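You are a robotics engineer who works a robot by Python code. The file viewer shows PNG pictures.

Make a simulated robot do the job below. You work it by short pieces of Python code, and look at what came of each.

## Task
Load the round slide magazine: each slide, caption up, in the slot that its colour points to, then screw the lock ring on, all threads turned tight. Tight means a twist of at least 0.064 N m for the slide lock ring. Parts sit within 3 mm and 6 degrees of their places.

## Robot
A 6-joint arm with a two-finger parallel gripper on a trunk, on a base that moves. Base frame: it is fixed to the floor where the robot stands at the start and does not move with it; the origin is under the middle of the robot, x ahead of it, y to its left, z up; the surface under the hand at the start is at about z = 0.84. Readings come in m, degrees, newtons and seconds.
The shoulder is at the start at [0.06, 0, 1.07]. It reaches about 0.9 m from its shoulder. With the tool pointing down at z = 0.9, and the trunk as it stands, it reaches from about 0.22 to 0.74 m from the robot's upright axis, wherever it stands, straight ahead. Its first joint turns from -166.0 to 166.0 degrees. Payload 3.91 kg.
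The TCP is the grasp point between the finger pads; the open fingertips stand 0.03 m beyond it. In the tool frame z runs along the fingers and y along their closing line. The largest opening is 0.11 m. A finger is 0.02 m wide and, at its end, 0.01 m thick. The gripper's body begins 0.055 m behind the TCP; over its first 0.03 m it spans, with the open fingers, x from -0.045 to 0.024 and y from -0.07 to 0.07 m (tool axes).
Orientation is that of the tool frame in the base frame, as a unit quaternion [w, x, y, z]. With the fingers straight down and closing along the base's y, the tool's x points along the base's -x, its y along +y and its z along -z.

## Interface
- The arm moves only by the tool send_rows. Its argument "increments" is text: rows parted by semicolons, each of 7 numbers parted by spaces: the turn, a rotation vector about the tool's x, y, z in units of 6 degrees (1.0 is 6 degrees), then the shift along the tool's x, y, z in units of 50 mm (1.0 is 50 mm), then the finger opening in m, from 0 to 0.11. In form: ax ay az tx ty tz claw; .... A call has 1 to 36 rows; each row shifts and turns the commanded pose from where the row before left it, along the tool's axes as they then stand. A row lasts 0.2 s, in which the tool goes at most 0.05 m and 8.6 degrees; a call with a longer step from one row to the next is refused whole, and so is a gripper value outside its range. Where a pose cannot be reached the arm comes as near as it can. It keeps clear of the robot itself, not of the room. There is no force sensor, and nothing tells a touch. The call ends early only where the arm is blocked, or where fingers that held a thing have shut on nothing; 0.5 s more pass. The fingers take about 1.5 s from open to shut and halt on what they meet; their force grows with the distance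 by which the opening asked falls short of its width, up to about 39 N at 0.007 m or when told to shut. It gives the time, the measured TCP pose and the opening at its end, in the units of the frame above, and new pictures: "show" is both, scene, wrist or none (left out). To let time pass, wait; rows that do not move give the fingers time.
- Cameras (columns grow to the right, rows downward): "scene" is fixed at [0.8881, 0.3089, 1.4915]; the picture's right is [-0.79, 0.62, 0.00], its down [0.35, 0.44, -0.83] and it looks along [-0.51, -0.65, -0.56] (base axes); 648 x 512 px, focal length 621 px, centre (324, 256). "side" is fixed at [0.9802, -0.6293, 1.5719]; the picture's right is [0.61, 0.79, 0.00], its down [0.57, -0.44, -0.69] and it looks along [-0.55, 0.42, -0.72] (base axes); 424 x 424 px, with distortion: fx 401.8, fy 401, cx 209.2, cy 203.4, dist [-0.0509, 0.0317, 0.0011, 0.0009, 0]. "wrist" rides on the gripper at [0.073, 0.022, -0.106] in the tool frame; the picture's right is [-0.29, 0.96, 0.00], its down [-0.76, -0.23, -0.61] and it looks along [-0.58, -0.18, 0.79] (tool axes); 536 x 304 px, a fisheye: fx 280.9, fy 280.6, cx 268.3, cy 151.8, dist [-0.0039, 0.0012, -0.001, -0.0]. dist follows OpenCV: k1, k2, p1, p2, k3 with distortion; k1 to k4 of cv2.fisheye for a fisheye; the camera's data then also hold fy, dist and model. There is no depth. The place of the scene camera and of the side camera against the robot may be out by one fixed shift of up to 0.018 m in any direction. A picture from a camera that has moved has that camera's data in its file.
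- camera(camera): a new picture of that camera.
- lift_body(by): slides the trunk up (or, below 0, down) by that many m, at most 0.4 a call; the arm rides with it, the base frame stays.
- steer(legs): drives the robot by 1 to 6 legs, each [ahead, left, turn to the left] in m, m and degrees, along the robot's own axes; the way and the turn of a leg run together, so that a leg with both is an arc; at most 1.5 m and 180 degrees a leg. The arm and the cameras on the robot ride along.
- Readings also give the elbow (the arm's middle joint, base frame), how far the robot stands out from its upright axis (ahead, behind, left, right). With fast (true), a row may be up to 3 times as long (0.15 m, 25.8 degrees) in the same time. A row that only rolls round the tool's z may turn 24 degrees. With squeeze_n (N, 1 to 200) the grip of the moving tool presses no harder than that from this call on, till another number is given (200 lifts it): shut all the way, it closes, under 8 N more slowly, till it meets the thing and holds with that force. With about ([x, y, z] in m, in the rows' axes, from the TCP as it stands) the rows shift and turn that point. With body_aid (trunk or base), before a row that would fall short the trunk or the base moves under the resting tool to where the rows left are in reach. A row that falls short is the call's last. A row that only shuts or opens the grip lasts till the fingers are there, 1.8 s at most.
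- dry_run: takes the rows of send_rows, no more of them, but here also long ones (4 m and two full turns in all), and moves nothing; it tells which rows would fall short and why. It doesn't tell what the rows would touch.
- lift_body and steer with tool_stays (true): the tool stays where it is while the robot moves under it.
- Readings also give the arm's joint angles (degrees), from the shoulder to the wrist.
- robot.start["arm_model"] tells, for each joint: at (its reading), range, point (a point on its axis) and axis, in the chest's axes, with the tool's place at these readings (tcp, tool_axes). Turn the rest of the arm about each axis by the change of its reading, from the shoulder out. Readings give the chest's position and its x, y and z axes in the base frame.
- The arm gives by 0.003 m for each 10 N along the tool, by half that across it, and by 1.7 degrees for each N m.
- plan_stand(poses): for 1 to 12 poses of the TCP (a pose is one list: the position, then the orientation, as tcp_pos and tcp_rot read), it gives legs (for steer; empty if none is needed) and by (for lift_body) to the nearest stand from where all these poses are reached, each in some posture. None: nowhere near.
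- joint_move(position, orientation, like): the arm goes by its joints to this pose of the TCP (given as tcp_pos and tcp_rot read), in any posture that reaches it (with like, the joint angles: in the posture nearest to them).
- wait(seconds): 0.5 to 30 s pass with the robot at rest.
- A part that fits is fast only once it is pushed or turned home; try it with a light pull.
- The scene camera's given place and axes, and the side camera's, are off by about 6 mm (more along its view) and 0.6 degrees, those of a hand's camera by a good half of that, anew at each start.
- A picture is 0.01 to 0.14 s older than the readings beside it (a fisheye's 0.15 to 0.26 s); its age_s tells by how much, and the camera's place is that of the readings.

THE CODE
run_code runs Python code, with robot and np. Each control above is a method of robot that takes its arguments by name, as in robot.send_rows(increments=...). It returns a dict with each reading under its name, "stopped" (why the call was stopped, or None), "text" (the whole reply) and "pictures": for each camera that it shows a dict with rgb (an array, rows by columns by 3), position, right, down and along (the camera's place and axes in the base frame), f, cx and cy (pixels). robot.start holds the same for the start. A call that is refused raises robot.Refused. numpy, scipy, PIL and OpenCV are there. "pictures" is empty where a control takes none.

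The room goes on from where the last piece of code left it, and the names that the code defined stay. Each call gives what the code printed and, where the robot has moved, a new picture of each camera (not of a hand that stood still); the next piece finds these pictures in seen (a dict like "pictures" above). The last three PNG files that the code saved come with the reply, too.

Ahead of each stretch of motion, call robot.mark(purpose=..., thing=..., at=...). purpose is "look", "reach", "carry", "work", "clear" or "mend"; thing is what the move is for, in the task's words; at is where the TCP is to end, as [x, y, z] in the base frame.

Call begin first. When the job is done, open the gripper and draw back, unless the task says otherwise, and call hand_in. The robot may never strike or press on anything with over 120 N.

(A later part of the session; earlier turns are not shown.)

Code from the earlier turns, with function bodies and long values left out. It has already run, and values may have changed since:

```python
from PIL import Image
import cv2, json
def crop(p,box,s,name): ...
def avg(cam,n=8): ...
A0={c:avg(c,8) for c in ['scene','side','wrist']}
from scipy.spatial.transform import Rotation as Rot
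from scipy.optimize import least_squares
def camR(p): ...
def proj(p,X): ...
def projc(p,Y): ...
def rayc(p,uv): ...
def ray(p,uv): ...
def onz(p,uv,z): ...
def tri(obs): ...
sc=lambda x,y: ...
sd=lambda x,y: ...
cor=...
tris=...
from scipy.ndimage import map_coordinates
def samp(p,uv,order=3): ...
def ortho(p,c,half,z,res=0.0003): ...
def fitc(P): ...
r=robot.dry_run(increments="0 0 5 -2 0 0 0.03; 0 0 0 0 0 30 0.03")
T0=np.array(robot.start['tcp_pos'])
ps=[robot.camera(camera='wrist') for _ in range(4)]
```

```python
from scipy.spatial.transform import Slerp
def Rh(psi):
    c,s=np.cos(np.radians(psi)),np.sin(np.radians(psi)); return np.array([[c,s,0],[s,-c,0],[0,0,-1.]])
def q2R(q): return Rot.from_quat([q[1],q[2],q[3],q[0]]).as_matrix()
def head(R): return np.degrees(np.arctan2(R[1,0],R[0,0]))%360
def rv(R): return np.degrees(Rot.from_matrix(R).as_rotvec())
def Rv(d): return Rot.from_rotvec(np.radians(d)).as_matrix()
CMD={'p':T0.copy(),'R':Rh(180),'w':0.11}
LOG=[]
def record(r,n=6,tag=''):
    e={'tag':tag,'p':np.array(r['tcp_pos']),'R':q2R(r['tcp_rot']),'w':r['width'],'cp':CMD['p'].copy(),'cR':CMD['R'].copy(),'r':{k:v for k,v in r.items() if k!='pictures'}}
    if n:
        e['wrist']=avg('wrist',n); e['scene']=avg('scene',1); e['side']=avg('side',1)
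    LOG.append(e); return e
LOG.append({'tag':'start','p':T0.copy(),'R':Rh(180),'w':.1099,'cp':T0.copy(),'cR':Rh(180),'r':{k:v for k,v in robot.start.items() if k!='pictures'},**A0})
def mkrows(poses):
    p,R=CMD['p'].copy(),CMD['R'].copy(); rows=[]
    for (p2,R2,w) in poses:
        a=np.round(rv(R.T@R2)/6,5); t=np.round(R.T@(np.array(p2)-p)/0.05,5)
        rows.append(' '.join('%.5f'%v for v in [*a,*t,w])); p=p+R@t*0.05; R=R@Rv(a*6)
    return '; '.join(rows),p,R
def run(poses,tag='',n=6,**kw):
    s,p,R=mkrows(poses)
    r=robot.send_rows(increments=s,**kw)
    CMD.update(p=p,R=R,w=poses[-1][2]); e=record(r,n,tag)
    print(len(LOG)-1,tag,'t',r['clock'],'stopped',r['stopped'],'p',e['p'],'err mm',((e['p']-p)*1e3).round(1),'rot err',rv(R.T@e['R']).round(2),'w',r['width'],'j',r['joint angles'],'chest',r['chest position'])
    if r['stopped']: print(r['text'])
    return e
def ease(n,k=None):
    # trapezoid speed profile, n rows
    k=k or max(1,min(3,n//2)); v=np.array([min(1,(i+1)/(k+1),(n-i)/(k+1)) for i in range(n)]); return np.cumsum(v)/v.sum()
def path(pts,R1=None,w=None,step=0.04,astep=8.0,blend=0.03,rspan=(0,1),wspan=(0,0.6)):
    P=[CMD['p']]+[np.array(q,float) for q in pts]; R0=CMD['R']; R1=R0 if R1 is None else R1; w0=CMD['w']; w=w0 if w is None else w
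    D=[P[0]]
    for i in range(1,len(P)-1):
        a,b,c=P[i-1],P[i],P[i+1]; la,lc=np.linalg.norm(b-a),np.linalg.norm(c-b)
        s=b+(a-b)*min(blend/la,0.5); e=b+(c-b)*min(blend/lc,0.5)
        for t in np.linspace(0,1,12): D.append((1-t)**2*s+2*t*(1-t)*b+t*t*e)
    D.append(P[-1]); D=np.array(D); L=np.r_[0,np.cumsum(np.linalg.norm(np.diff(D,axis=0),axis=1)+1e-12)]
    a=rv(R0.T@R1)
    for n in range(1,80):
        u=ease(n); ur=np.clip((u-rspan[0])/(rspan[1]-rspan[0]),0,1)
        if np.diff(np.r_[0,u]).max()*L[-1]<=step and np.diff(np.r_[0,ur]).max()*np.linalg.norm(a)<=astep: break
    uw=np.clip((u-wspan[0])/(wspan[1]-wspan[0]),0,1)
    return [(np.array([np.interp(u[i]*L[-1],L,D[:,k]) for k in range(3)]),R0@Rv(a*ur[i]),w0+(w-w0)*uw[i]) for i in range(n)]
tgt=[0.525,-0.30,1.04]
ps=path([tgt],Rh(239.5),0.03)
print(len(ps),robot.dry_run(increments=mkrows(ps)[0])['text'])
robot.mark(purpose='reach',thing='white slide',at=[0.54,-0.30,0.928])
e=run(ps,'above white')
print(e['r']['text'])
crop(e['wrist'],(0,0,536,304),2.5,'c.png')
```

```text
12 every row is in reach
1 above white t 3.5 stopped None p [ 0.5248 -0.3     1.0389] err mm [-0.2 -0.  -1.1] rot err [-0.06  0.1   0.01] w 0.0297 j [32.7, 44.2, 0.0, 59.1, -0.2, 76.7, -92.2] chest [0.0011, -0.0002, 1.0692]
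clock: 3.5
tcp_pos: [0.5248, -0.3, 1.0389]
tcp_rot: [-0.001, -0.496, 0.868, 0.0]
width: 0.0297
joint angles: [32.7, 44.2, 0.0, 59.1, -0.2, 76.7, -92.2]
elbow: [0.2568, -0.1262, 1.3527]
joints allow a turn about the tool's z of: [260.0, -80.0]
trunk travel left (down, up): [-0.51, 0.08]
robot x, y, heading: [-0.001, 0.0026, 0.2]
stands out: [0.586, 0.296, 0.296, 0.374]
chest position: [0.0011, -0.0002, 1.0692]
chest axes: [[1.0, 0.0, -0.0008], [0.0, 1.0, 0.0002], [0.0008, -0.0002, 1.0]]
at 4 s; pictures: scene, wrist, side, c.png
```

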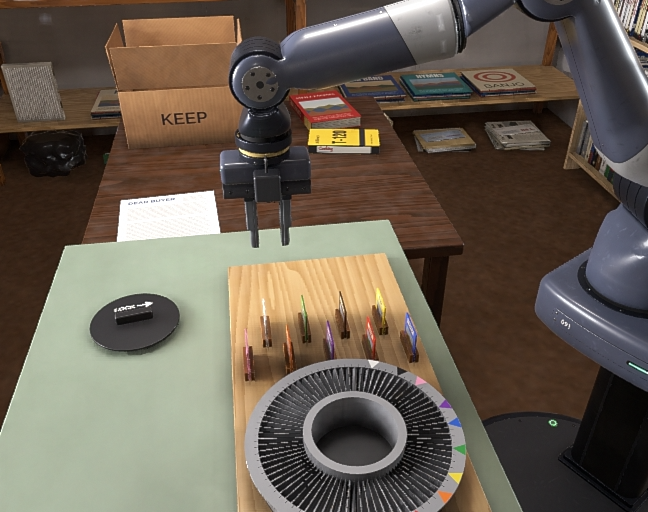

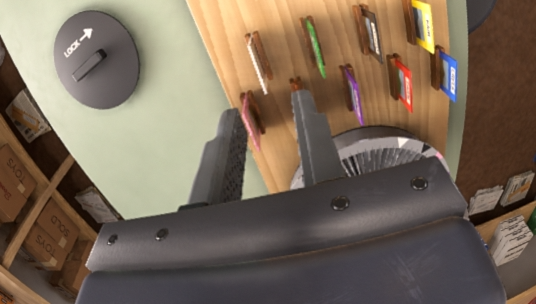

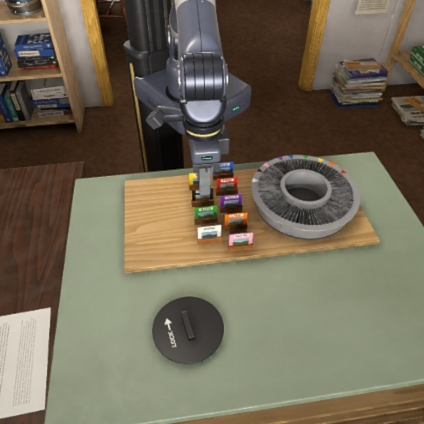

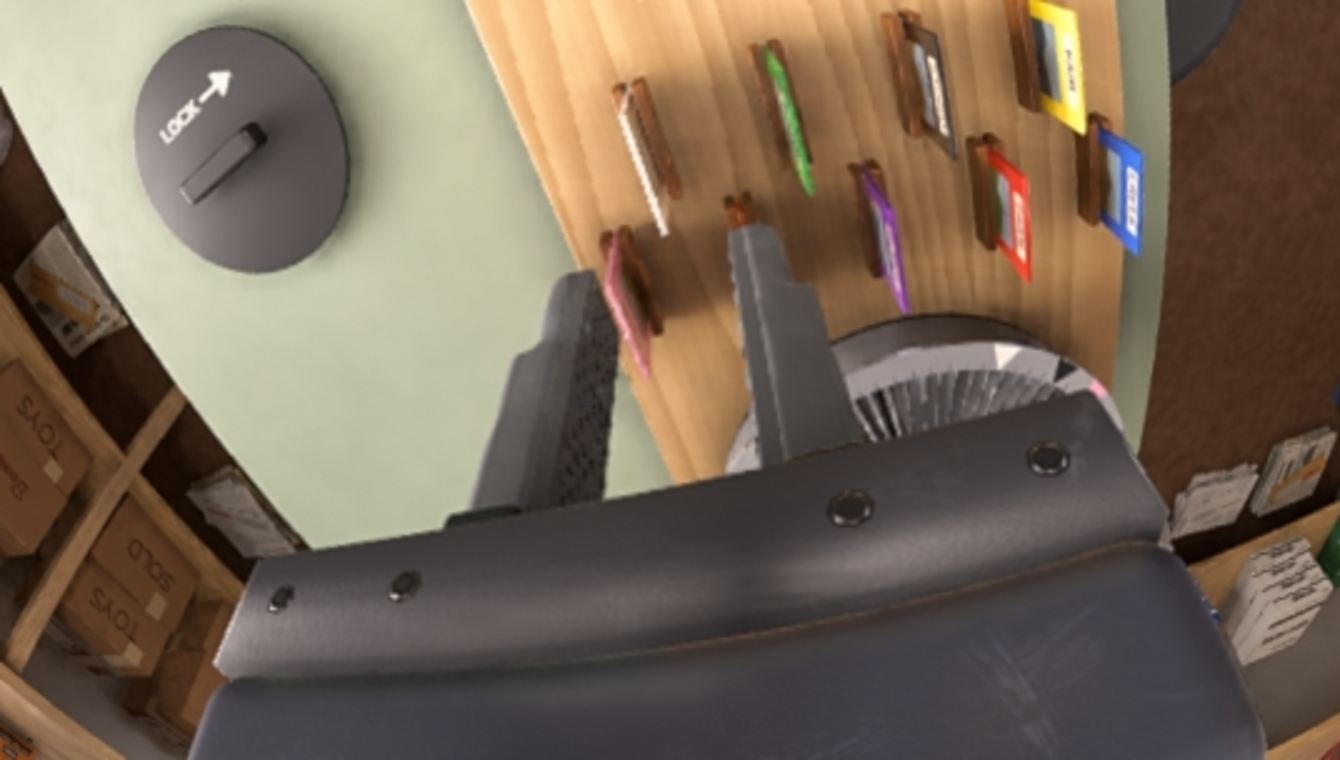

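```python
for e in LOG:
    print(e['R'].T@(e['wrist']['position']-e['p']), rv(e['R'].T@camR(e['wrist'])))
HE0p=LOG[0]['R'].T@(LOG[0]['wrist']['position']-LOG[0]['p']); HE0R=LOG[0]['R'].T@camR(LOG[0]['wrist'])
w1=lambda x,y:np.array([x/2.5-.5,y/2.5-.5]); w0=lambda x,y:np.array([340+x/6-.5,60+y/6-.5])
OB=[]
for k,(a,b,c,d) in cor.items():
    OB+=[(k+'0','scene',0,sc(*a)),(k+'1','scene',0,sc(*b)),(k+'0','side',0,sd(*c)),(k+'1','side',0,sd(*d))]
for k,(a,b) in tris.items(): OB+=[('t'+k,'scene',0,sc(*a)),('t'+k,'side',0,sd(*b))]
for k,a,b in [('white',(621,117),(666,235)),('green',(779,78),(812,195)),('black',(936,35),(955,158)),('yellow',(1076,10),(1086,135)),('pink',(604,283),(648,380)),('purple',(891,208),(908,314)),('red',(1027,176),(1031,282)),('blue',(1143,153),(1140,256))]:
    OB+=[(k+'0','wrist',1,w1(*a)),(k+'1','wrist',1,w1(*b))]
OB+=[('twhite','wrist',1,w1(1003,368)),('tblack','wrist',1,w1(1056,383)),('arrow','wrist',1,w1(231,71)),('arrow','scene',0,np.array([70+668/8-.5,270+262/8-.5])),('arrow','side',0,np.array([140+266/10-.5,285+328/10-.5])),
('blue0','wrist',0,w0(562,325)),('blue1','wrist',0,w0(694,364)),('tpink','wrist',0,w0(829,493)),('tpurple','wrist',0,w0(934,471)),('tblue','wrist',0,w0(982,478)),('tgreen','wrist',0,w0(1025,513)),('tyellow','wrist',0,w0(1040,568)),('torange','wrist',0,w0(1038,620)),
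('board','scene',0,sc(33,30)),('board','side',0,np.array([124.3,270.])),('board','wrist',0,np.array([252.5,186.5])),('board2','wrist',0,np.array([290.5,43])),('board2','scene',0,np.array([385,253.])),('board2','side',0,np.array([124,179.5]))]
TOOLOB=[((-.01,-.065,.03),'scene',0,(350+120/7-.5,752/7-.5)),((-.01,-.055,.03),'scene',0,(350+147/7-.5,762/7-.5)),((-.01,.055,.03),'scene',0,(350+476/7-.5,905/7-.5)),((.01,.065,.03),'scene',0,(350+572/7-.5,902/7-.5)),
((-.01,-.055,.03),'side',0,(35+281/8-.5,862/8-.5)),((-.01,.055,.03),'side',0,(35+657/8-.5,724/8-.5)),((-.01,-.02,.03),'scene',1,(254.5,247)),((-.01,.02,.03),'scene',1,(285,245)),
((.01,-.055,.03),'wrist',0,(175.5,126)),((-.01,-.055,.03),'wrist',0,(188,148.5)),((.01,.055,.03),'wrist',0,(363,75.5)),((-.01,.055,.03),'wrist',0,(365.5,105)),((.01,-.015,.03),'wrist',1,w1(595,270)),((.01,.015,.03),'wrist',1,w1(727,234))]
names=sorted({o[0] for o in OB})
def cam(x,c,i,dp=None):
    p=dict(A0[c])
    if c=='wrist':
        e=LOG[i]; M=e['R']@Rv(x[3:6])@HE0R; p['position']=e['p']+e['R']@(HE0p+x[0:3]*1e-3)
    else:
        o=6 if c=='scene' else 12
        M=Rv(x[o+3:o+6])@camR(A0[c]); p['position']=A0[c]['position']+(x[o:o+3]+x[18:21])*1e-3
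    p['right'],p['down'],p['along']=M.T; p['rgb']=LOG[i][c]['rgb']; p['f32']=LOG[i][c]['f32']
    p['cx']-=.5;p['cy']-=.5
    return p
def res(x):
    C={(c,i):cam(x,c,i) for c in A0 for i in (0,1)}; X=dict(zip(names,x[21:].reshape(-1,3)*1e-3))
    r=[(proj(C[c,i],X[n])-uv)/.7 for n,c,i,uv in OB]+[(proj(C[c,i],LOG[i]['p']+LOG[i]['R']@np.array(t))-uv)/1.5 for t,c,i,uv in TOOLOB]
    return np.concatenate(r+[x[:21]/np.array([2]*3+[.25]*3+[8]*3+[.4]*3+[8]*3+[.4]*3+[10]*3)])
x0=np.r_[np.zeros(21),np.concatenate([tri([(LOG[i][c],uv) for m,c,i,uv in OB if m==n])[0]*1e3 for n in names])]
s=least_squares(res,x0,loss='soft_l1'); xb=s.x
print(xb[:21].reshape(-1,3),np.sqrt((s.fun**2).mean())); PX=dict(zip(names,xb[21:].reshape(-1,3)*1e-3))
for k in cor: 
    d=PX[k+'1']-PX[k+'0']; print(k,(PX[k+'0']+PX[k+'1'])/2,np.linalg.norm(d).round(4),np.degrees(np.arctan2(d[1],d[0])).round(1))
for n in names:
    if n[-1] not in '01': print(n,PX[n])
print(s.fun[2*len(OB):-21].reshape(-1,2)*1.5)
print([(o[:3],f.round(1)) for o,f in zip(OB,s.fun[:2*len(OB)].reshape(-1,2)*.7) if abs(f).max()>1.2])
crop(LOG[1]['wrist'],(200,10,360,160),7,'c.png')
```

```text
[ 0.0727  0.0207 -0.1048] [-25.8159 -34.6916 102.6396]
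[ 0.0727  0.0227 -0.1061] [-25.6589 -34.6883 102.5266]
[[  1.9772   1.314   -1.2782]
 [  0.0457   0.2415  -0.2449]
 [ 10.3747  -0.5702  -2.2093]
 [  0.2283   0.1383   0.164 ]
 [ -2.6346  -2.9657  -3.5577]
 [  0.0306  -0.0549   0.3478]
 [  7.478   -6.1417 -15.5228]] 0.4479099051056207
pink [ 0.5977 -0.2574  0.9017] 0.0515 61.4
white [ 0.5414 -0.2983  0.9031] 0.0502 60.9
orange [ 0.547  -0.2288  0.9036] 0.0511 60.8
green [ 0.4923 -0.2694  0.9035] 0.048 61.7
purple [ 0.4971 -0.201   0.9031] 0.0505 60.5
black [ 0.4409 -0.2421  0.9027] 0.0496 60.9
red [ 0.4465 -0.1726  0.903 ] 0.0502 59.8
yellow [ 0.3906 -0.2136  0.9036] 0.051 60.0
blue [ 0.3968 -0.1444  0.9036] 0.0506 61.0
arrow [ 0.6391 -0.4761  0.8496]
board [ 0.4943 -0.4871  0.8493]
board2 [ 0.2514 -0.3515  0.8522]
tblack [ 0.4774 -0.0877  0.9001]
tblue [0.4849 0.0067 0.8993]
tgreen [0.5077 0.0347 0.8988]
torange [0.5618 0.0621 0.8982]
tpink [ 0.4719 -0.0615  0.8986]
tpurple [ 0.4751 -0.0174  0.8994]
twhite [ 0.4939 -0.1166  0.8987]
tyellow [0.5364 0.0537 0.8985]
[[ 0.049  -0.182 ]
 [ 0.1636  0.1372]
 [ 0.3821  0.487 ]
 [ 0.3698 -0.1634]
 [ 0.2454 -1.354 ]
 [-0.1752 -0.8772]
 [ 0.8586  1.2039]
 [-0.0407  1.1299]
 [-1.0102 -0.5861]
 [ 0.7732  2.727 ]
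 [-0.858  -0.0361]
 [ 0.7637  2.0841]
 [-0.318  -0.6782]
 [-0.1037 -0.5003]]
[(('green0', 'side', 0), array([1.5, 0. ]))]
at 4 s; pictures: c.png
```

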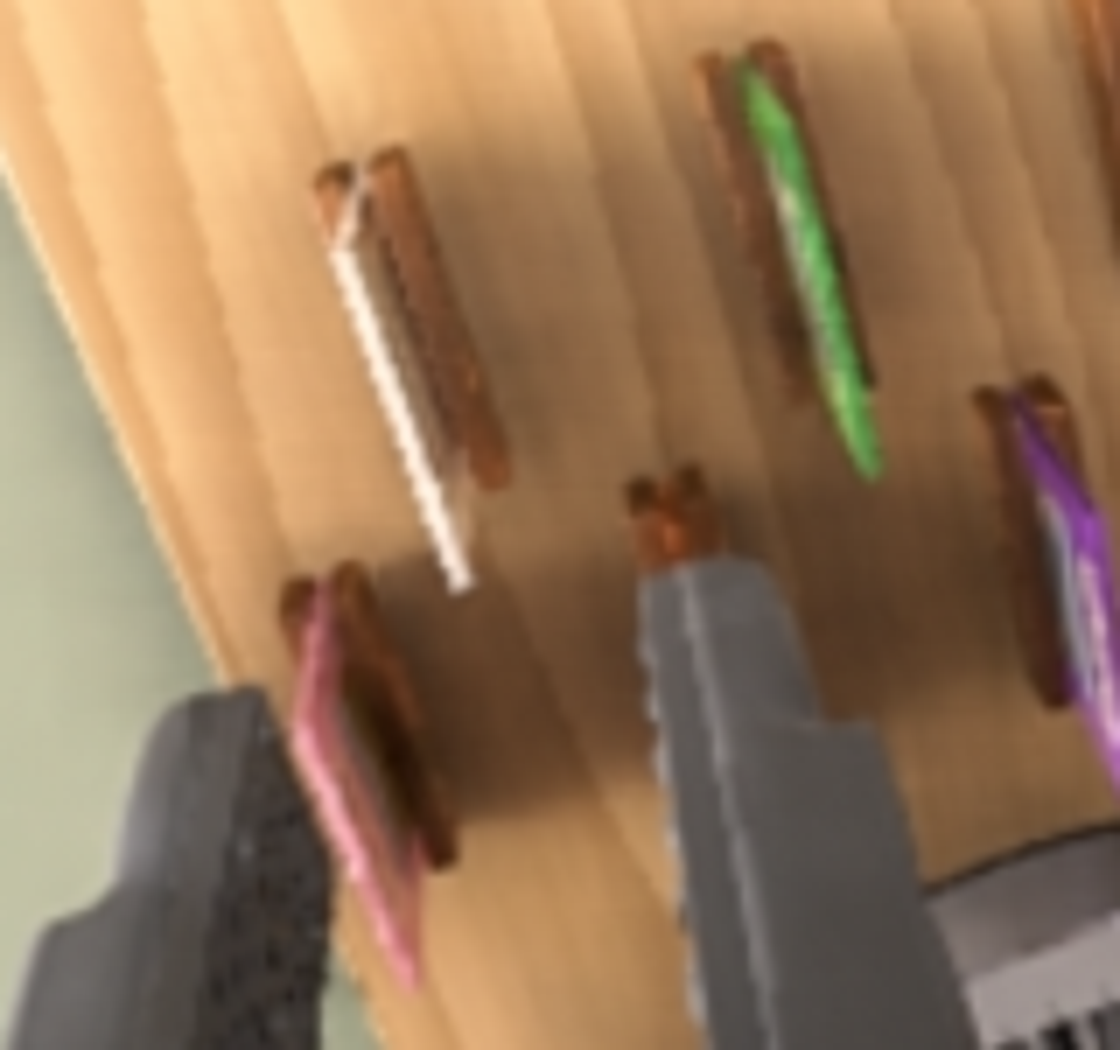

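```python
robot.mark(purpose='reach',thing='white slide',at=[0.5414,-0.2983,0.924])
e=run(path([[0.5414,-0.2983,0.948]],Rh(240.8),0.024,step=0.03),'pre white')
for e in LOG:
    print(e['R'].T@(e['wrist']['position']-e['p']), e['cR'].T@(e['wrist']['position']-e['cp']),rv(e['R'].T@camR(e['wrist'])@HE0R.T),rv(e['cR'].T@camR(e['wrist'])@HE0R.T))
crop(e['wrist'],(200,40,360,200),7,'c.png')
crop(e['scene'],(220,250,340,390),7,'a.png')
crop(e['side'],(170,160,270,260),9,'b.png')
```

```text
2 pre white t 5.1 stopped None p [ 0.5419 -0.2966  0.9472] err mm [ 0.5  1.7 -0.8] rot err [-0.24 -0.27  0.23] w 0.0234 j [31.8, 52.5, 0.0, 61.3, 0.3, 66.5, -92.5] chest [0.0013, -0.0002, 1.0692]
[ 0.0727  0.0207 -0.1048] [ 0.0727  0.0207 -0.1048] [0. 0. 0.] [0. 0. 0.]
[ 0.0727  0.0227 -0.1061] [ 0.0726  0.0228 -0.1051] [ 0.1149  0.1078 -0.0882] [ 0.0579  0.2072 -0.0781]
[ 0.0735  0.0211 -0.1064] [ 0.0722  0.0213 -0.1053] [ 0.0918  0.1327 -0.035 ] [-0.1471 -0.1401  0.1943]
at 5 s; pictures: scene, wrist, side, c.png, a.png, b.png
```

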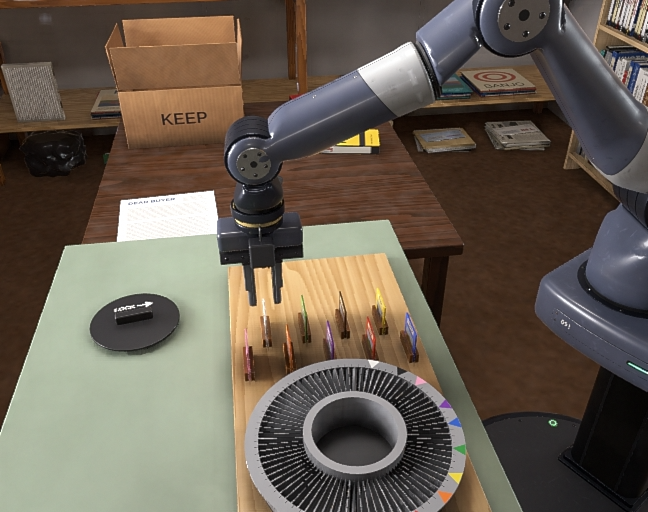

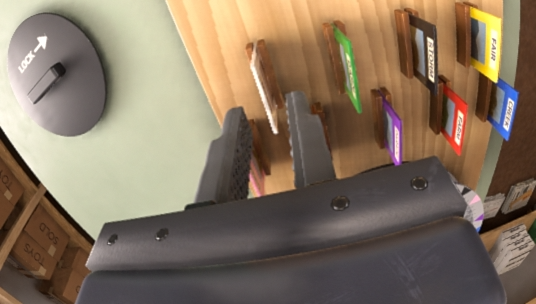

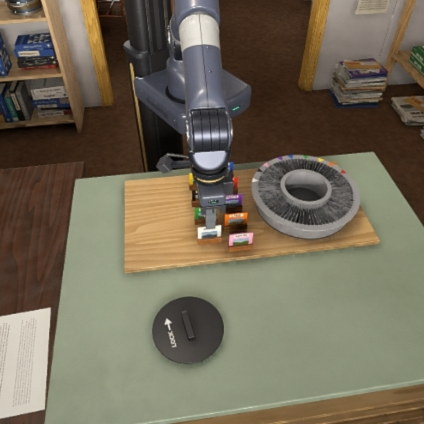

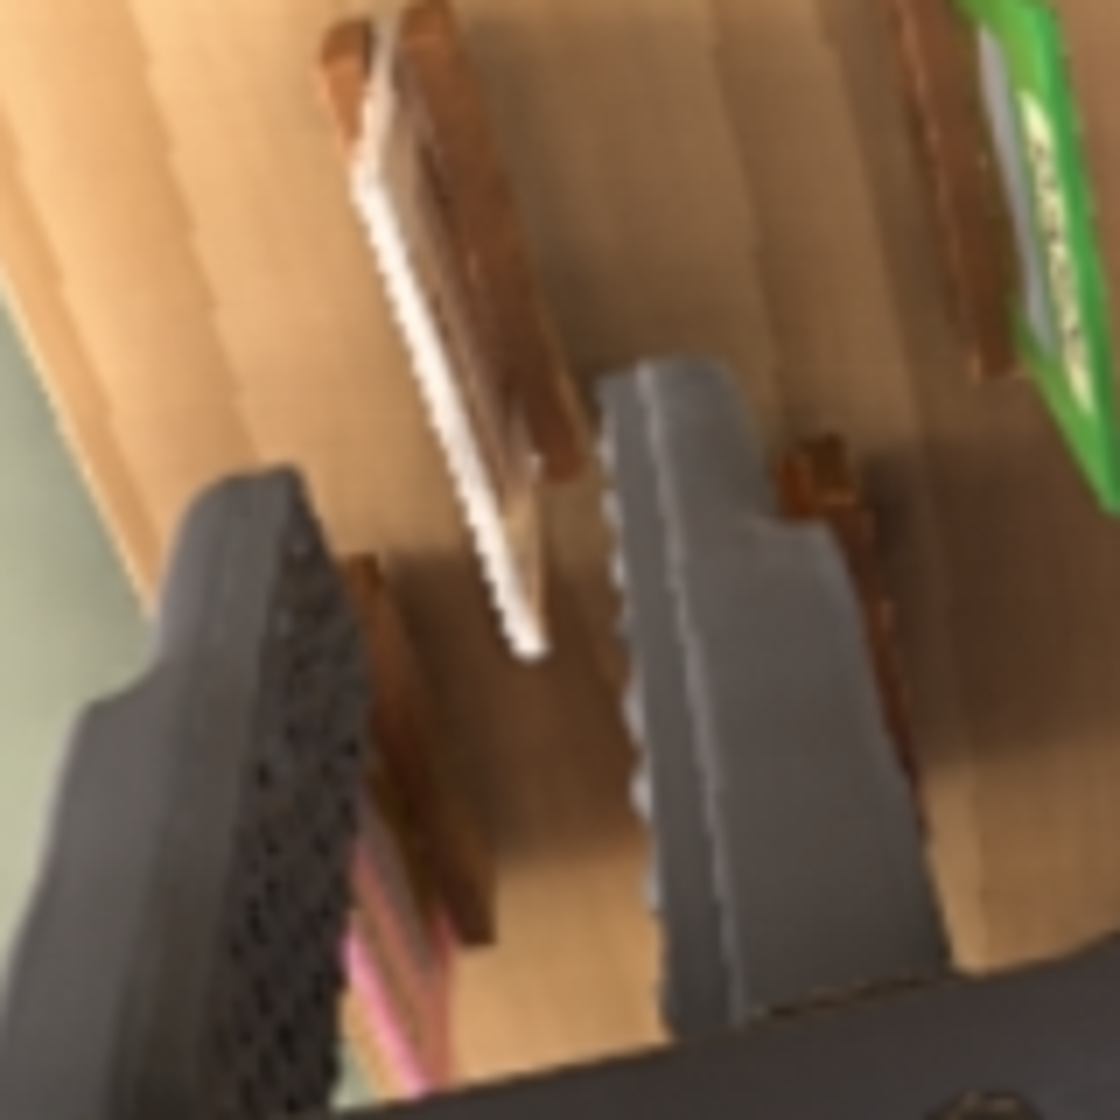

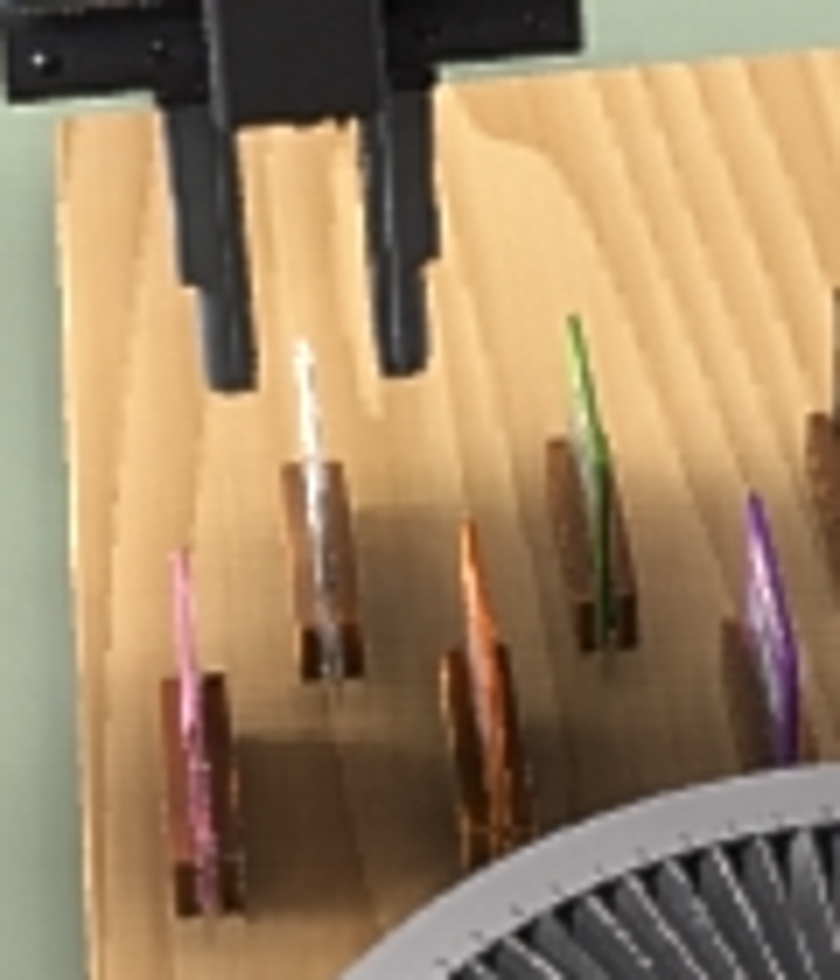

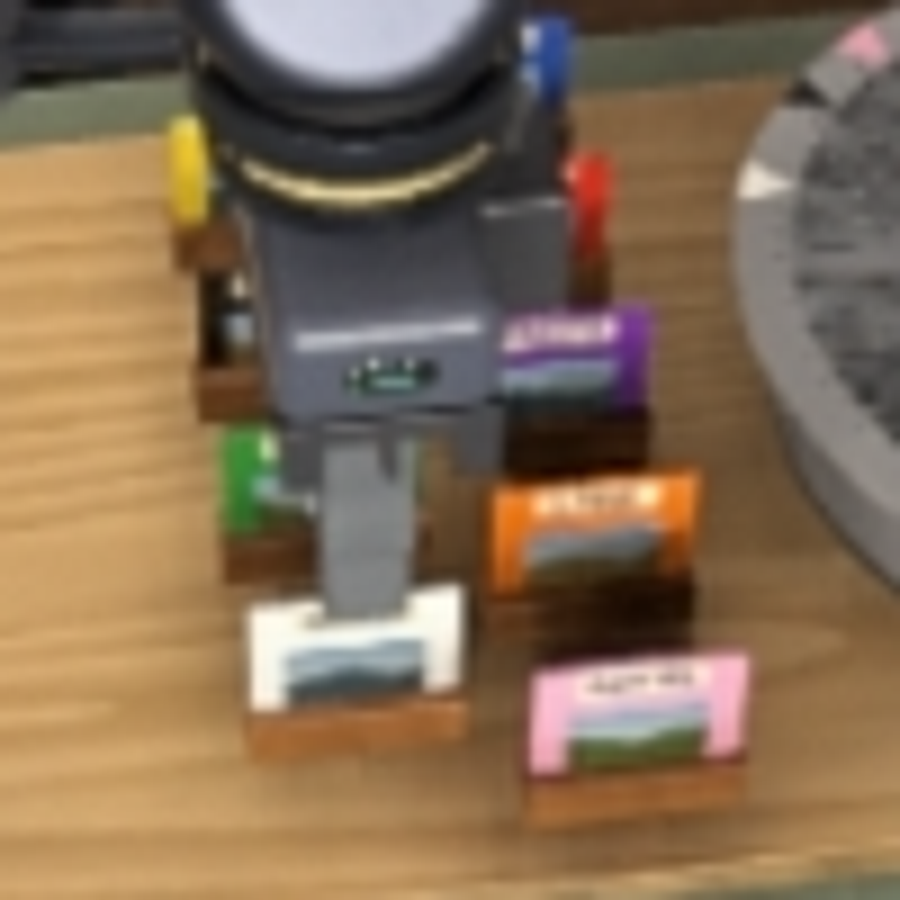

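```python
from scipy.ndimage import spline_filter, gaussian_filter1d
import copy
HEp=np.array([73.,22.,-106.]); HER=Rv([.07,.08,-.04])@HE0R
COL=list(cor)
SLOT={'white':0,'black':-4,'pink':-7,'purple':-12,'blue':-15,'green':-19,'yellow':-23,'orange':-26,'red':-31}
P={};PRI={}
def addp(n,v,sig,mean=None):
    P[n]=np.array(v,float); PRI[n]=(np.array(v if mean is None else mean,float),np.array(sig,float)*np.ones(len(v)))
addp('he',np.r_[HE0p*1e3+xb[:3]-HEp,xb[3:6]],[2.5]*3+[.3]*3,np.zeros(6))
addp('scene',np.r_[xb[6:9]+xb[18:21],xb[9:12]],[15]*3+[.5]*3,np.zeros(6)); addp('side',np.r_[xb[12:15]+xb[18:21],xb[15:18]],[15]*3+[.5]*3,np.zeros(6))
addp('sd',[50,50,2.5],[.5,.5,.7])
for k in COL: addp('s_'+k,np.r_[(PX[k+'0']+PX[k+'1'])*500,240.8,0,0],[5,5,5,2,2,.1])
addp('mag',[580,-50,899,217.5],[10,10,5,2]); addp('md',[125,110,58,48,12,0],[.5,1,2,2,5,3]); addp('tri',[111,124.5,7],[2,2,2])
addp('fg',[9.,30.,0.,10.],[1,.3,.5,.5])  # pad half width, tip z, gap offset, thickness
def campose_tool(i):
    w=LOG[i]['wrist']; R=camR(w)@HER.T; return w['position']*1e3-R@HEp,R
def addpose(i):
    if 'T%d'%i in P: return
    e=LOG[i]; e['bp'],e['bR']=campose_tool(i)
    m=np.r_[e['p']*1e3-e['bp'],rv(e['R']@e['bR'].T)]/2
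    addp('T%d'%i,m,[.6]*3+[.1]*3)
def Rf(d):
    return cv2.Rodrigues(np.radians(np.asarray(d,float)))[0]
def tool(P,i):
    d=P['T%d'%i]; return LOG[i]['bp']+d[:3],Rf(d[3:])@LOG[i]['bR']
INT={c:{k:v for k,v in A0[c].items() if k in('f','fy','cx','cy','dist','model')} for c in A0}
for c in INT: INT[c]['cx']-=.5;INT[c]['cy']-=.5
CR0={c:camR(A0[c]) for c in A0}
def campose(P,c,i):
    if c=='wrist':
        p,R=tool(P,i); return p+R@(HEp+P['he'][:3]),R@Rf(P['he'][3:])@HER
    return A0[c]['position']*1e3+P[c][:3],Rf(P[c][3:])@CR0[c]
def cdeps(c,i): return ['he','T%d'%i] if c=='wrist' else [c]
def pj(P,c,i,X):
    p,R=campose(P,c,i); return projc(INT[c],(X-p)@R)
def bp_z(c,i,uv,z):
    p,R=campose(P,c,i); d=rayc(INT[c],uv)@R.T; return p+d*np.asarray((z-p[2])/d[...,2])[...,None]
def tri2(obs):
    A=np.zeros((3,3));b=np.zeros(3)
    for c,i,uv in obs:
        p,R=campose(P,c,i); d=R@rayc(INT[c],uv); M=(np.eye(3)-np.outer(d,d))*{'wrist':2,'scene':.6,'side':.2}[c]; A+=M; b+=M@p
    X=np.linalg.solve(A,b); return X,[(pj(P,c,i,X)-uv).round(1) for c,i,uv in obs]
def simg(c,i,uv):
    v=LOG[i][c]
    if 'spl' not in v: v['spl']=[spline_filter(v['f32'][...,k]).astype(np.float32) for k in range(3)]
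    return np.stack([map_coordinates(s,[uv[...,1],uv[...,0]],order=3,prefilter=False,mode='constant') for s in v['spl']],-1)
def sframe(P,k,i=None):
    if k.startswith('h_'):
        p,R=tool(P,i); v=P[k]; return p+R@v[:3],R@Rf(v[3:])
    v=P[k]; return v[:3],Rh(v[3])@Rf([v[4],v[5],0])
def hitbox(o,X,p,R,lo,hi):
    a=(o-p)@R; d=(X-p)@R-a; d=np.where(abs(d)<1e-9,1e-9,d)
    t1=(np.array(lo)-a)/d;t2=(np.array(hi)-a)/d; tn=np.minimum(t1,t2).max(-1);tf=np.maximum(t1,t2).min(-1)
    return (tn<tf)&(tn<1)&(tf>0)
def gripocc(c,i,X,m=1.5,fingers=True):
    o,_=campose(P,c,i); p,R=tool(P,i); h=LOG[i]['w']*500
    B=[((-22-m,-70,-115),(22+m,70,-54+m)),((-46-m,-17,-100),(0,17,-52+m))]
    if c!='wrist': B+=[((-50,-50,-260),(50,50,-100)),((30,-5,-145),(105,50,-85))]
    if fingers: B+=[((-10-m,h-m,-60),(10+m,h+10+m,30+m)),((-10-m,-h-10-m,-60),(10+m,-h+m,30+m)),((-10-m,h,-60),(10+m,h+15+m,6+m)),((-10-m,-h-15-m,-60),(10+m,-h,6+m))]
    return np.any([hitbox(o,X,p,R,*b) for b in B],0)
def cylocc(o,X,c,r,z0,z1):
    out=np.zeros(len(X),bool)
    for z in np.linspace(z0,z1,8):
        t=(z-o[2])/(X[:,2]-o[2]); Q=o+(X-o)*t[:,None]; out|=(t<1)&(np.hypot(*(Q[:,:2]-c).T)<r)
    return out
def measure(c,i,X,T,rng=2.5,ming=6,avgl=1.0,mode='edge',sign=0):
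    uv=pj(P,c,i,X); t=pj(P,c,i,X+T*.05)-uv; t/=np.linalg.norm(t,axis=1,keepdims=True); n=np.c_[-t[:,1],t[:,0]]
    s=np.arange(-rng-1.5,rng+1.5001,.1); tt=np.linspace(-avgl,avgl,5)
    pr=simg(c,i,uv[:,None,None]+n[:,None,None]*s[None,:,None,None]+t[:,None,None]*tt[None,None,:,None]).mean(2)
    if mode=='edge':
        G=gaussian_filter1d(pr,4,axis=1,order=1)*10; Y=G@[.299,.587,.114]
        g=np.sqrt(Y**2+.3*((G-Y[...,None])**2).mean(-1))
        if sign: g=np.maximum(Y*sign,0)
    else: g=np.maximum(-sign*gaussian_filter1d(pr@[.299,.587,.114],5,axis=1,order=2,truncate=6)*100,0)
    pk=(g[:,1:-1]>g[:,:-2])&(g[:,1:-1]>=g[:,2:])&(abs(s[1:-1])<=rng)
    sc_=np.where(pk,g[:,1:-1]*np.exp(-.5*(s[1:-1]/(rng*.7))**2),0); j=sc_.argmax(1)+1; a=np.arange(len(j))
    g0,g1,g2=g[a,j-1],g[a,j],g[a,j+1]; off=s[j]+.05*(g0-g2)/np.minimum(g0-2*g1+g2,-1e-9)
    H,W=LOG[i][c]['rgb'].shape[:2]
    ok=(sc_.max(1)>0)&(g1>ming)&(uv[:,0]>4)&(uv[:,0]<W-5)&(uv[:,1]>4)&(uv[:,1]<H-5)
    return ok,uv+n*off[:,None],n,g1
def mkgroup(name,c,i,deps,fX,T,vis,sig=.4,**kw):
    X=fX(P); idx=np.where(vis)[0]
    if len(idx)==0: return []
    ok,m,n,g=measure(c,i,X[idx],T[idx],**kw); idx,m,n,g=idx[ok],m[ok],n[ok],g[ok]
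    if len(idx)<3: return []
    sg=sig*np.sqrt(1+(12/g)**2)
    return [dict(name=name,c=c,i=i,deps=sorted(set(deps+cdeps(c,i))),m=m,n=n,sg=sg,idx=idx,fX=fX,fn=lambda P:((pj(P,c,i,fX(P)[idx])-m)*n).sum(1)/sg)]
def boxedges(c,i,p,R,lo,hi,sp=2.0,silonly=True):
    o=(campose(P,c,i)[0]-p)@R; lo=np.array(lo,float);hi=np.array(hi,float); U=[];T=[]
    for ax in range(3):
        b,d=[q for q in range(3) if q!=ax]
        for sb in (0,1):
            for sd_ in (0,1):
                fb=o[b]>hi[b] if sb else o[b]<lo[b]; fd=o[d]>hi[d] if sd_ else o[d]<lo[d]
                if fb==fd and (silonly or not fb): continue
                u0=np.zeros(3);u0[b]=sb;u0[d]=sd_;u1=u0.copy();u1[ax]=1
                L=np.linalg.norm(np.diff(pj(P,c,i,p+(lo+np.array([u0,u1])*(hi-lo))@R.T),axis=0))
                if L<2.5: continue
                ts=np.linspace(1.5/L,1-1.5/L,max(2,int(L/sp))) if L>3.5 else [.5,.5]
                for t in ts: U.append(u0+(u1-u0)*t);T.append(R[:,ax])
    return np.array(U),np.array(T)
def sbox(P): W,H,t=P['sd']; return np.array([-W/2,-t/2,0]),np.array([W/2,t/2,H])
def present(i): return LOG[i].get('present',['s_'+k for k in COL])
def slideocc(c,i,X,skip=None,m=1.5):
    o,_=campose(P,c,i); out=np.zeros(len(X),bool); lo,hi=sbox(P)
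    for k in present(i):
        if k!=skip: out|=hitbox(o,X,*sframe(P,k,i),lo-m,hi+m)
    return out
def g_slide(k,c,i,**kw):
    p,R=sframe(P,k,i); U,T=boxedges(c,i,p,R,*sbox(P))
    if len(U)==0: return []
    def fX(P):
        p,R=sframe(P,k,i); lo,hi=sbox(P); return p+(lo+U*(hi-lo))@R.T
    X=fX(P); o,_=campose(P,c,i); m={'wrist':1.,'scene':2.,'side':3.}[c]
    vis=~gripocc(c,i,X,m)&~slideocc(c,i,X,k,m)&~cylocc(o,X,P['mag'][:2],127,850,P['mag'][2]+.5)&~cylocc(o,X,P['mag'][:2],P['md'][2],890,P['mag'][2]+P['md'][4]+1)
    if k[0]=='s': vis&=U[:,2]<.62
    return mkgroup(k,c,i,[k,'sd']+(['T%d'%i] if k[0]=='h' else []),fX,T,vis,**kw)
def g_mag(c,i,**kw):
    o,_=campose(P,c,i); G=[]; m={'wrist':2.,'scene':3.,'side':5.}[c]
    for j,hub in [(0,0),(1,0),(2,1),(3,1)]:
        a=np.radians(np.arange(0,360,1.5 if j<2 else 3.)); u=np.c_[np.cos(a),np.sin(a),0*a]; T=np.c_[-np.sin(a),np.cos(a),0*a]
        fX=lambda P,u=u,j=j,hub=hub:P['mag'][:3]+u*P['md'][j]+[0,0,hub*P['md'][4]]
        X=fX(P); vis=~gripocc(c,i,X,m)&~slideocc(c,i,X,None,m)
        if not hub: vis&=~cylocc(o,X,P['mag'][:2],P['md'][2]+2,P['mag'][2]+1,P['mag'][2]+P['md'][4])
        G+=mkgroup('circ%d'%j,c,i,['mag','md'],fX,T,vis,**kw)
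    ts=np.linspace(.25,.85,8 if c=='wrist' else 3); K=np.array([(s,sg,t) for s in SLOT.values() for sg in(-1,1) for t in ts])
    def fX(P,dt=0):
        a=np.radians(P['mag'][3]+4.5*K[:,0]); r0,r1,h=P['tri']; t=K[:,2]+dt; r=r0+(r1-r0)*t; l=h*t*K[:,1]
        return P['mag'][:3]+np.c_[r*np.cos(a)-l*np.sin(a),r*np.sin(a)+l*np.cos(a),0*a]
    X=fX(P); T=fX(P,.07)-X
    G+=mkgroup('tri',c,i,['mag','tri'],fX,T,~gripocc(c,i,X,m)&~slideocc(c,i,X,None,m),**kw)
    return G
def g_pt(name,c,i,deps,fX,uv,sig):
    uv=np.atleast_2d(uv)
    return [dict(name=name,c=c,i=i,deps=sorted(set(deps+cdeps(c,i))),m=uv,pt=True,fX=fX,idx=slice(None),sg=sig,fn=lambda P:((pj(P,c,i,np.atleast_2d(fX(P)))-uv)/sig).ravel())]
def solve(G,free=None,it=5,verbose=False):
    names=sorted({d for g in G for d in g['deps'] if free is None or d in free}); off={};N=0
    for n in names: off[n]=N;N+=len(P[n])
    for _ in range(it):
        H=np.zeros((N,N));b=np.zeros(N)
        for n in names:
            m,s=PRI[n]; ix=np.arange(off[n],off[n]+len(m)); H[ix,ix]+=1/s**2; b[ix]+=(P[n]-m)/s**2
        for g in G:
            r=g['fn'](P); J=[];ix=[]
            for n in g['deps']:
                if n not in off: continue
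                for j in range(len(P[n])):
                    v=P[n][j];P[n][j]=v+1e-3;J.append((g['fn'](P)-r)/1e-3);P[n][j]=v;ix.append(off[n]+j)
            if not J: continue
            J=np.array(J).T; w=np.ones(len(r)) if g.get('norob') else 1/(1+(r/1.2)**2)
            H[np.ix_(ix,ix)]+=J.T@(J*w[:,None]); b[ix]+=J.T@(r*w)
        d=-np.linalg.solve(H,b)
        for n in names: P[n]+=d[off[n]:off[n]+len(P[n])]
    C=np.sqrt(np.diag(np.linalg.inv(H)))
    return {n:C[off[n]:off[n]+len(P[n])] for n in names}
def show(G,c,i,box,s,name,extra=None):
    im=np.array(Image.fromarray(LOG[i][c]['rgb']).crop(box).resize((int((box[2]-box[0])*s),int((box[3]-box[1])*s)),Image.BICUBIC))
    f=lambda q:tuple(int(round(v)) for v in np.clip((q+.5-box[:2])*s-.5,-1e4,1e4))
    for g in G:
        if g.get('c')==c and g['i']==i:
            for q in g['m']: cv2.circle(im,f(q),1,(255,0,0),-1)
            for q in pj(P,c,i,np.atleast_2d(g['fX'](P))[g['idx']]): cv2.circle(im,f(q),1,(0,255,255),-1)
    if extra is not None:
        for q in pj(P,c,i,np.atleast_2d(extra)): cv2.circle(im,f(q),1,(0,255,0),-1)
    Image.fromarray(im).save(name)
for i in range(3): addpose(i)
def toolpt(c,i,t,uv,sig):
    def fX(P):
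        p,R=tool(P,i); return p+R@np.array([t[0]*P['fg'][0],t[1],P['fg'][1]])
    return g_pt('tp',c,i,['T%d'%i,'fg'],fX,uv,sig)
GT=[]
for t,c,i,uv in TOOLOB: GT+=toolpt(c,i,(np.sign(t[0]),t[1]*1e3),uv,.8)
GT+=toolpt('wrist',2,(1,-11.7),(200+297/7-.5,40+465/7-.5),.5)+toolpt('wrist',2,(1,11.7),(200+597/7-.5,40+378/7-.5),.5)+toolpt('scene',2,(-1,-16.7),(220+234/7-.5,250+392/7-.5),.4)+toolpt('scene',2,(-1,16.7),(220+405/7-.5,250+377/7-.5),.4)
print(tri2([('side',0,sd(992,196)),('wrist',0,w0(1013,699))]))
for rng in (4,3,2):
    G=list(GT)
    for c,i in [('scene',0),('side',0),('wrist',0),('wrist',1),('wrist',2)]:
        for k in present(i): G+=g_slide(k,c,i,rng=min(rng,2.5))
        G+=g_mag(c,i,rng=rng)
    SG=solve(G,it=3)
for n in SG: print(n,P[n].round(2),SG[n].round(2))
show(G,'scene',0,(220,260,490,512),4,'a.png');show(G,'wrist',1,(220,0,480,200),5,'b.png');show(G,'wrist',2,(220,0,536,200),4.5,'c.png')
```

```text
(array([598.3493,  58.4216, 900.7959]), [array([-0.5,  0.8]), array([0.1, 0. ])])
T0 [ 0.17  1.28 -0.22  0.03  0.04  0.06] [0.52 0.53 0.47 0.08 0.09 0.07]
T1 [-0.09 -0.44  0.3   0.02 -0.03 -0.04] [0.41 0.43 0.41 0.09 0.09 0.07]
T2 [-0.4  -0.05  0.4  -0.03 -0.02  0.05] [0.42 0.43 0.41 0.1  0.09 0.08]
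fg [ 9.03 29.99  0.   10.  ] [0.2  0.29 0.5  0.5 ]
he [ 1.69  0.12 -0.92  0.1   0.12 -0.38] [0.4  0.36 0.53 0.1  0.12 0.12]
mag [582.56 -47.2  898.52 218.31] [0.71 0.74 0.61 0.13]
md [126.15 110.71  59.13  49.17  10.21   0.  ] [0.25 0.22 0.12 0.11 0.09 3.  ]
s_black [ 440.66 -241.55  901.65  240.78    1.14    0.  ] [0.45 0.47 0.67 0.25 0.54 0.1 ]
s_blue [ 396.45 -144.05  900.63  240.29   -0.53    0.  ] [0.56 0.55 0.65 0.28 0.57 0.1 ]
s_green [ 491.28 -269.35  903.13  239.86   -0.18   -0.01] [0.46 0.53 0.81 0.24 0.47 0.1 ]
s_orange [ 548.1  -229.28  904.13  240.5    -2.03    0.  ] [0.55 0.63 0.81 0.4  0.71 0.1 ]
s_pink [ 597.3  -256.64  903.06  241.64    1.63    0.01] [0.56 0.62 0.74 0.31 0.54 0.1 ]
s_purple [ 498.18 -201.17  901.94  240.39   -4.91   -0.  ] [0.52 0.59 0.86 0.32 0.57 0.1 ]
s_red [ 446.79 -171.81  903.48  239.73   -0.75    0.02] [0.55 0.56 0.74 0.3  0.71 0.1 ]
s_white [ 541.62 -298.15  904.18  240.78    0.55   -0.  ] [0.48 0.52 0.74 0.19 0.38 0.1 ]
s_yellow [ 390.92 -213.82  904.13  240.97   -0.21    0.01] [0.53 0.53 0.76 0.31 0.83 0.1 ]
scene [  9.6   -4.39 -18.39   0.08  -0.28   0.43] [1.63 1.67 1.23 0.05 0.05 0.12]
sd [49.72 50.01  1.84] [0.19 0.5  0.11]
side [  1.03  -4.87 -17.65  -0.11  -0.22   0.41] [1.83 1.64 1.55 0.06 0.07 0.14]
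tri [110.38 124.38   7.13] [0.44 1.79 0.92]
at 5 s; pictures: a.png, b.png, c.png
```

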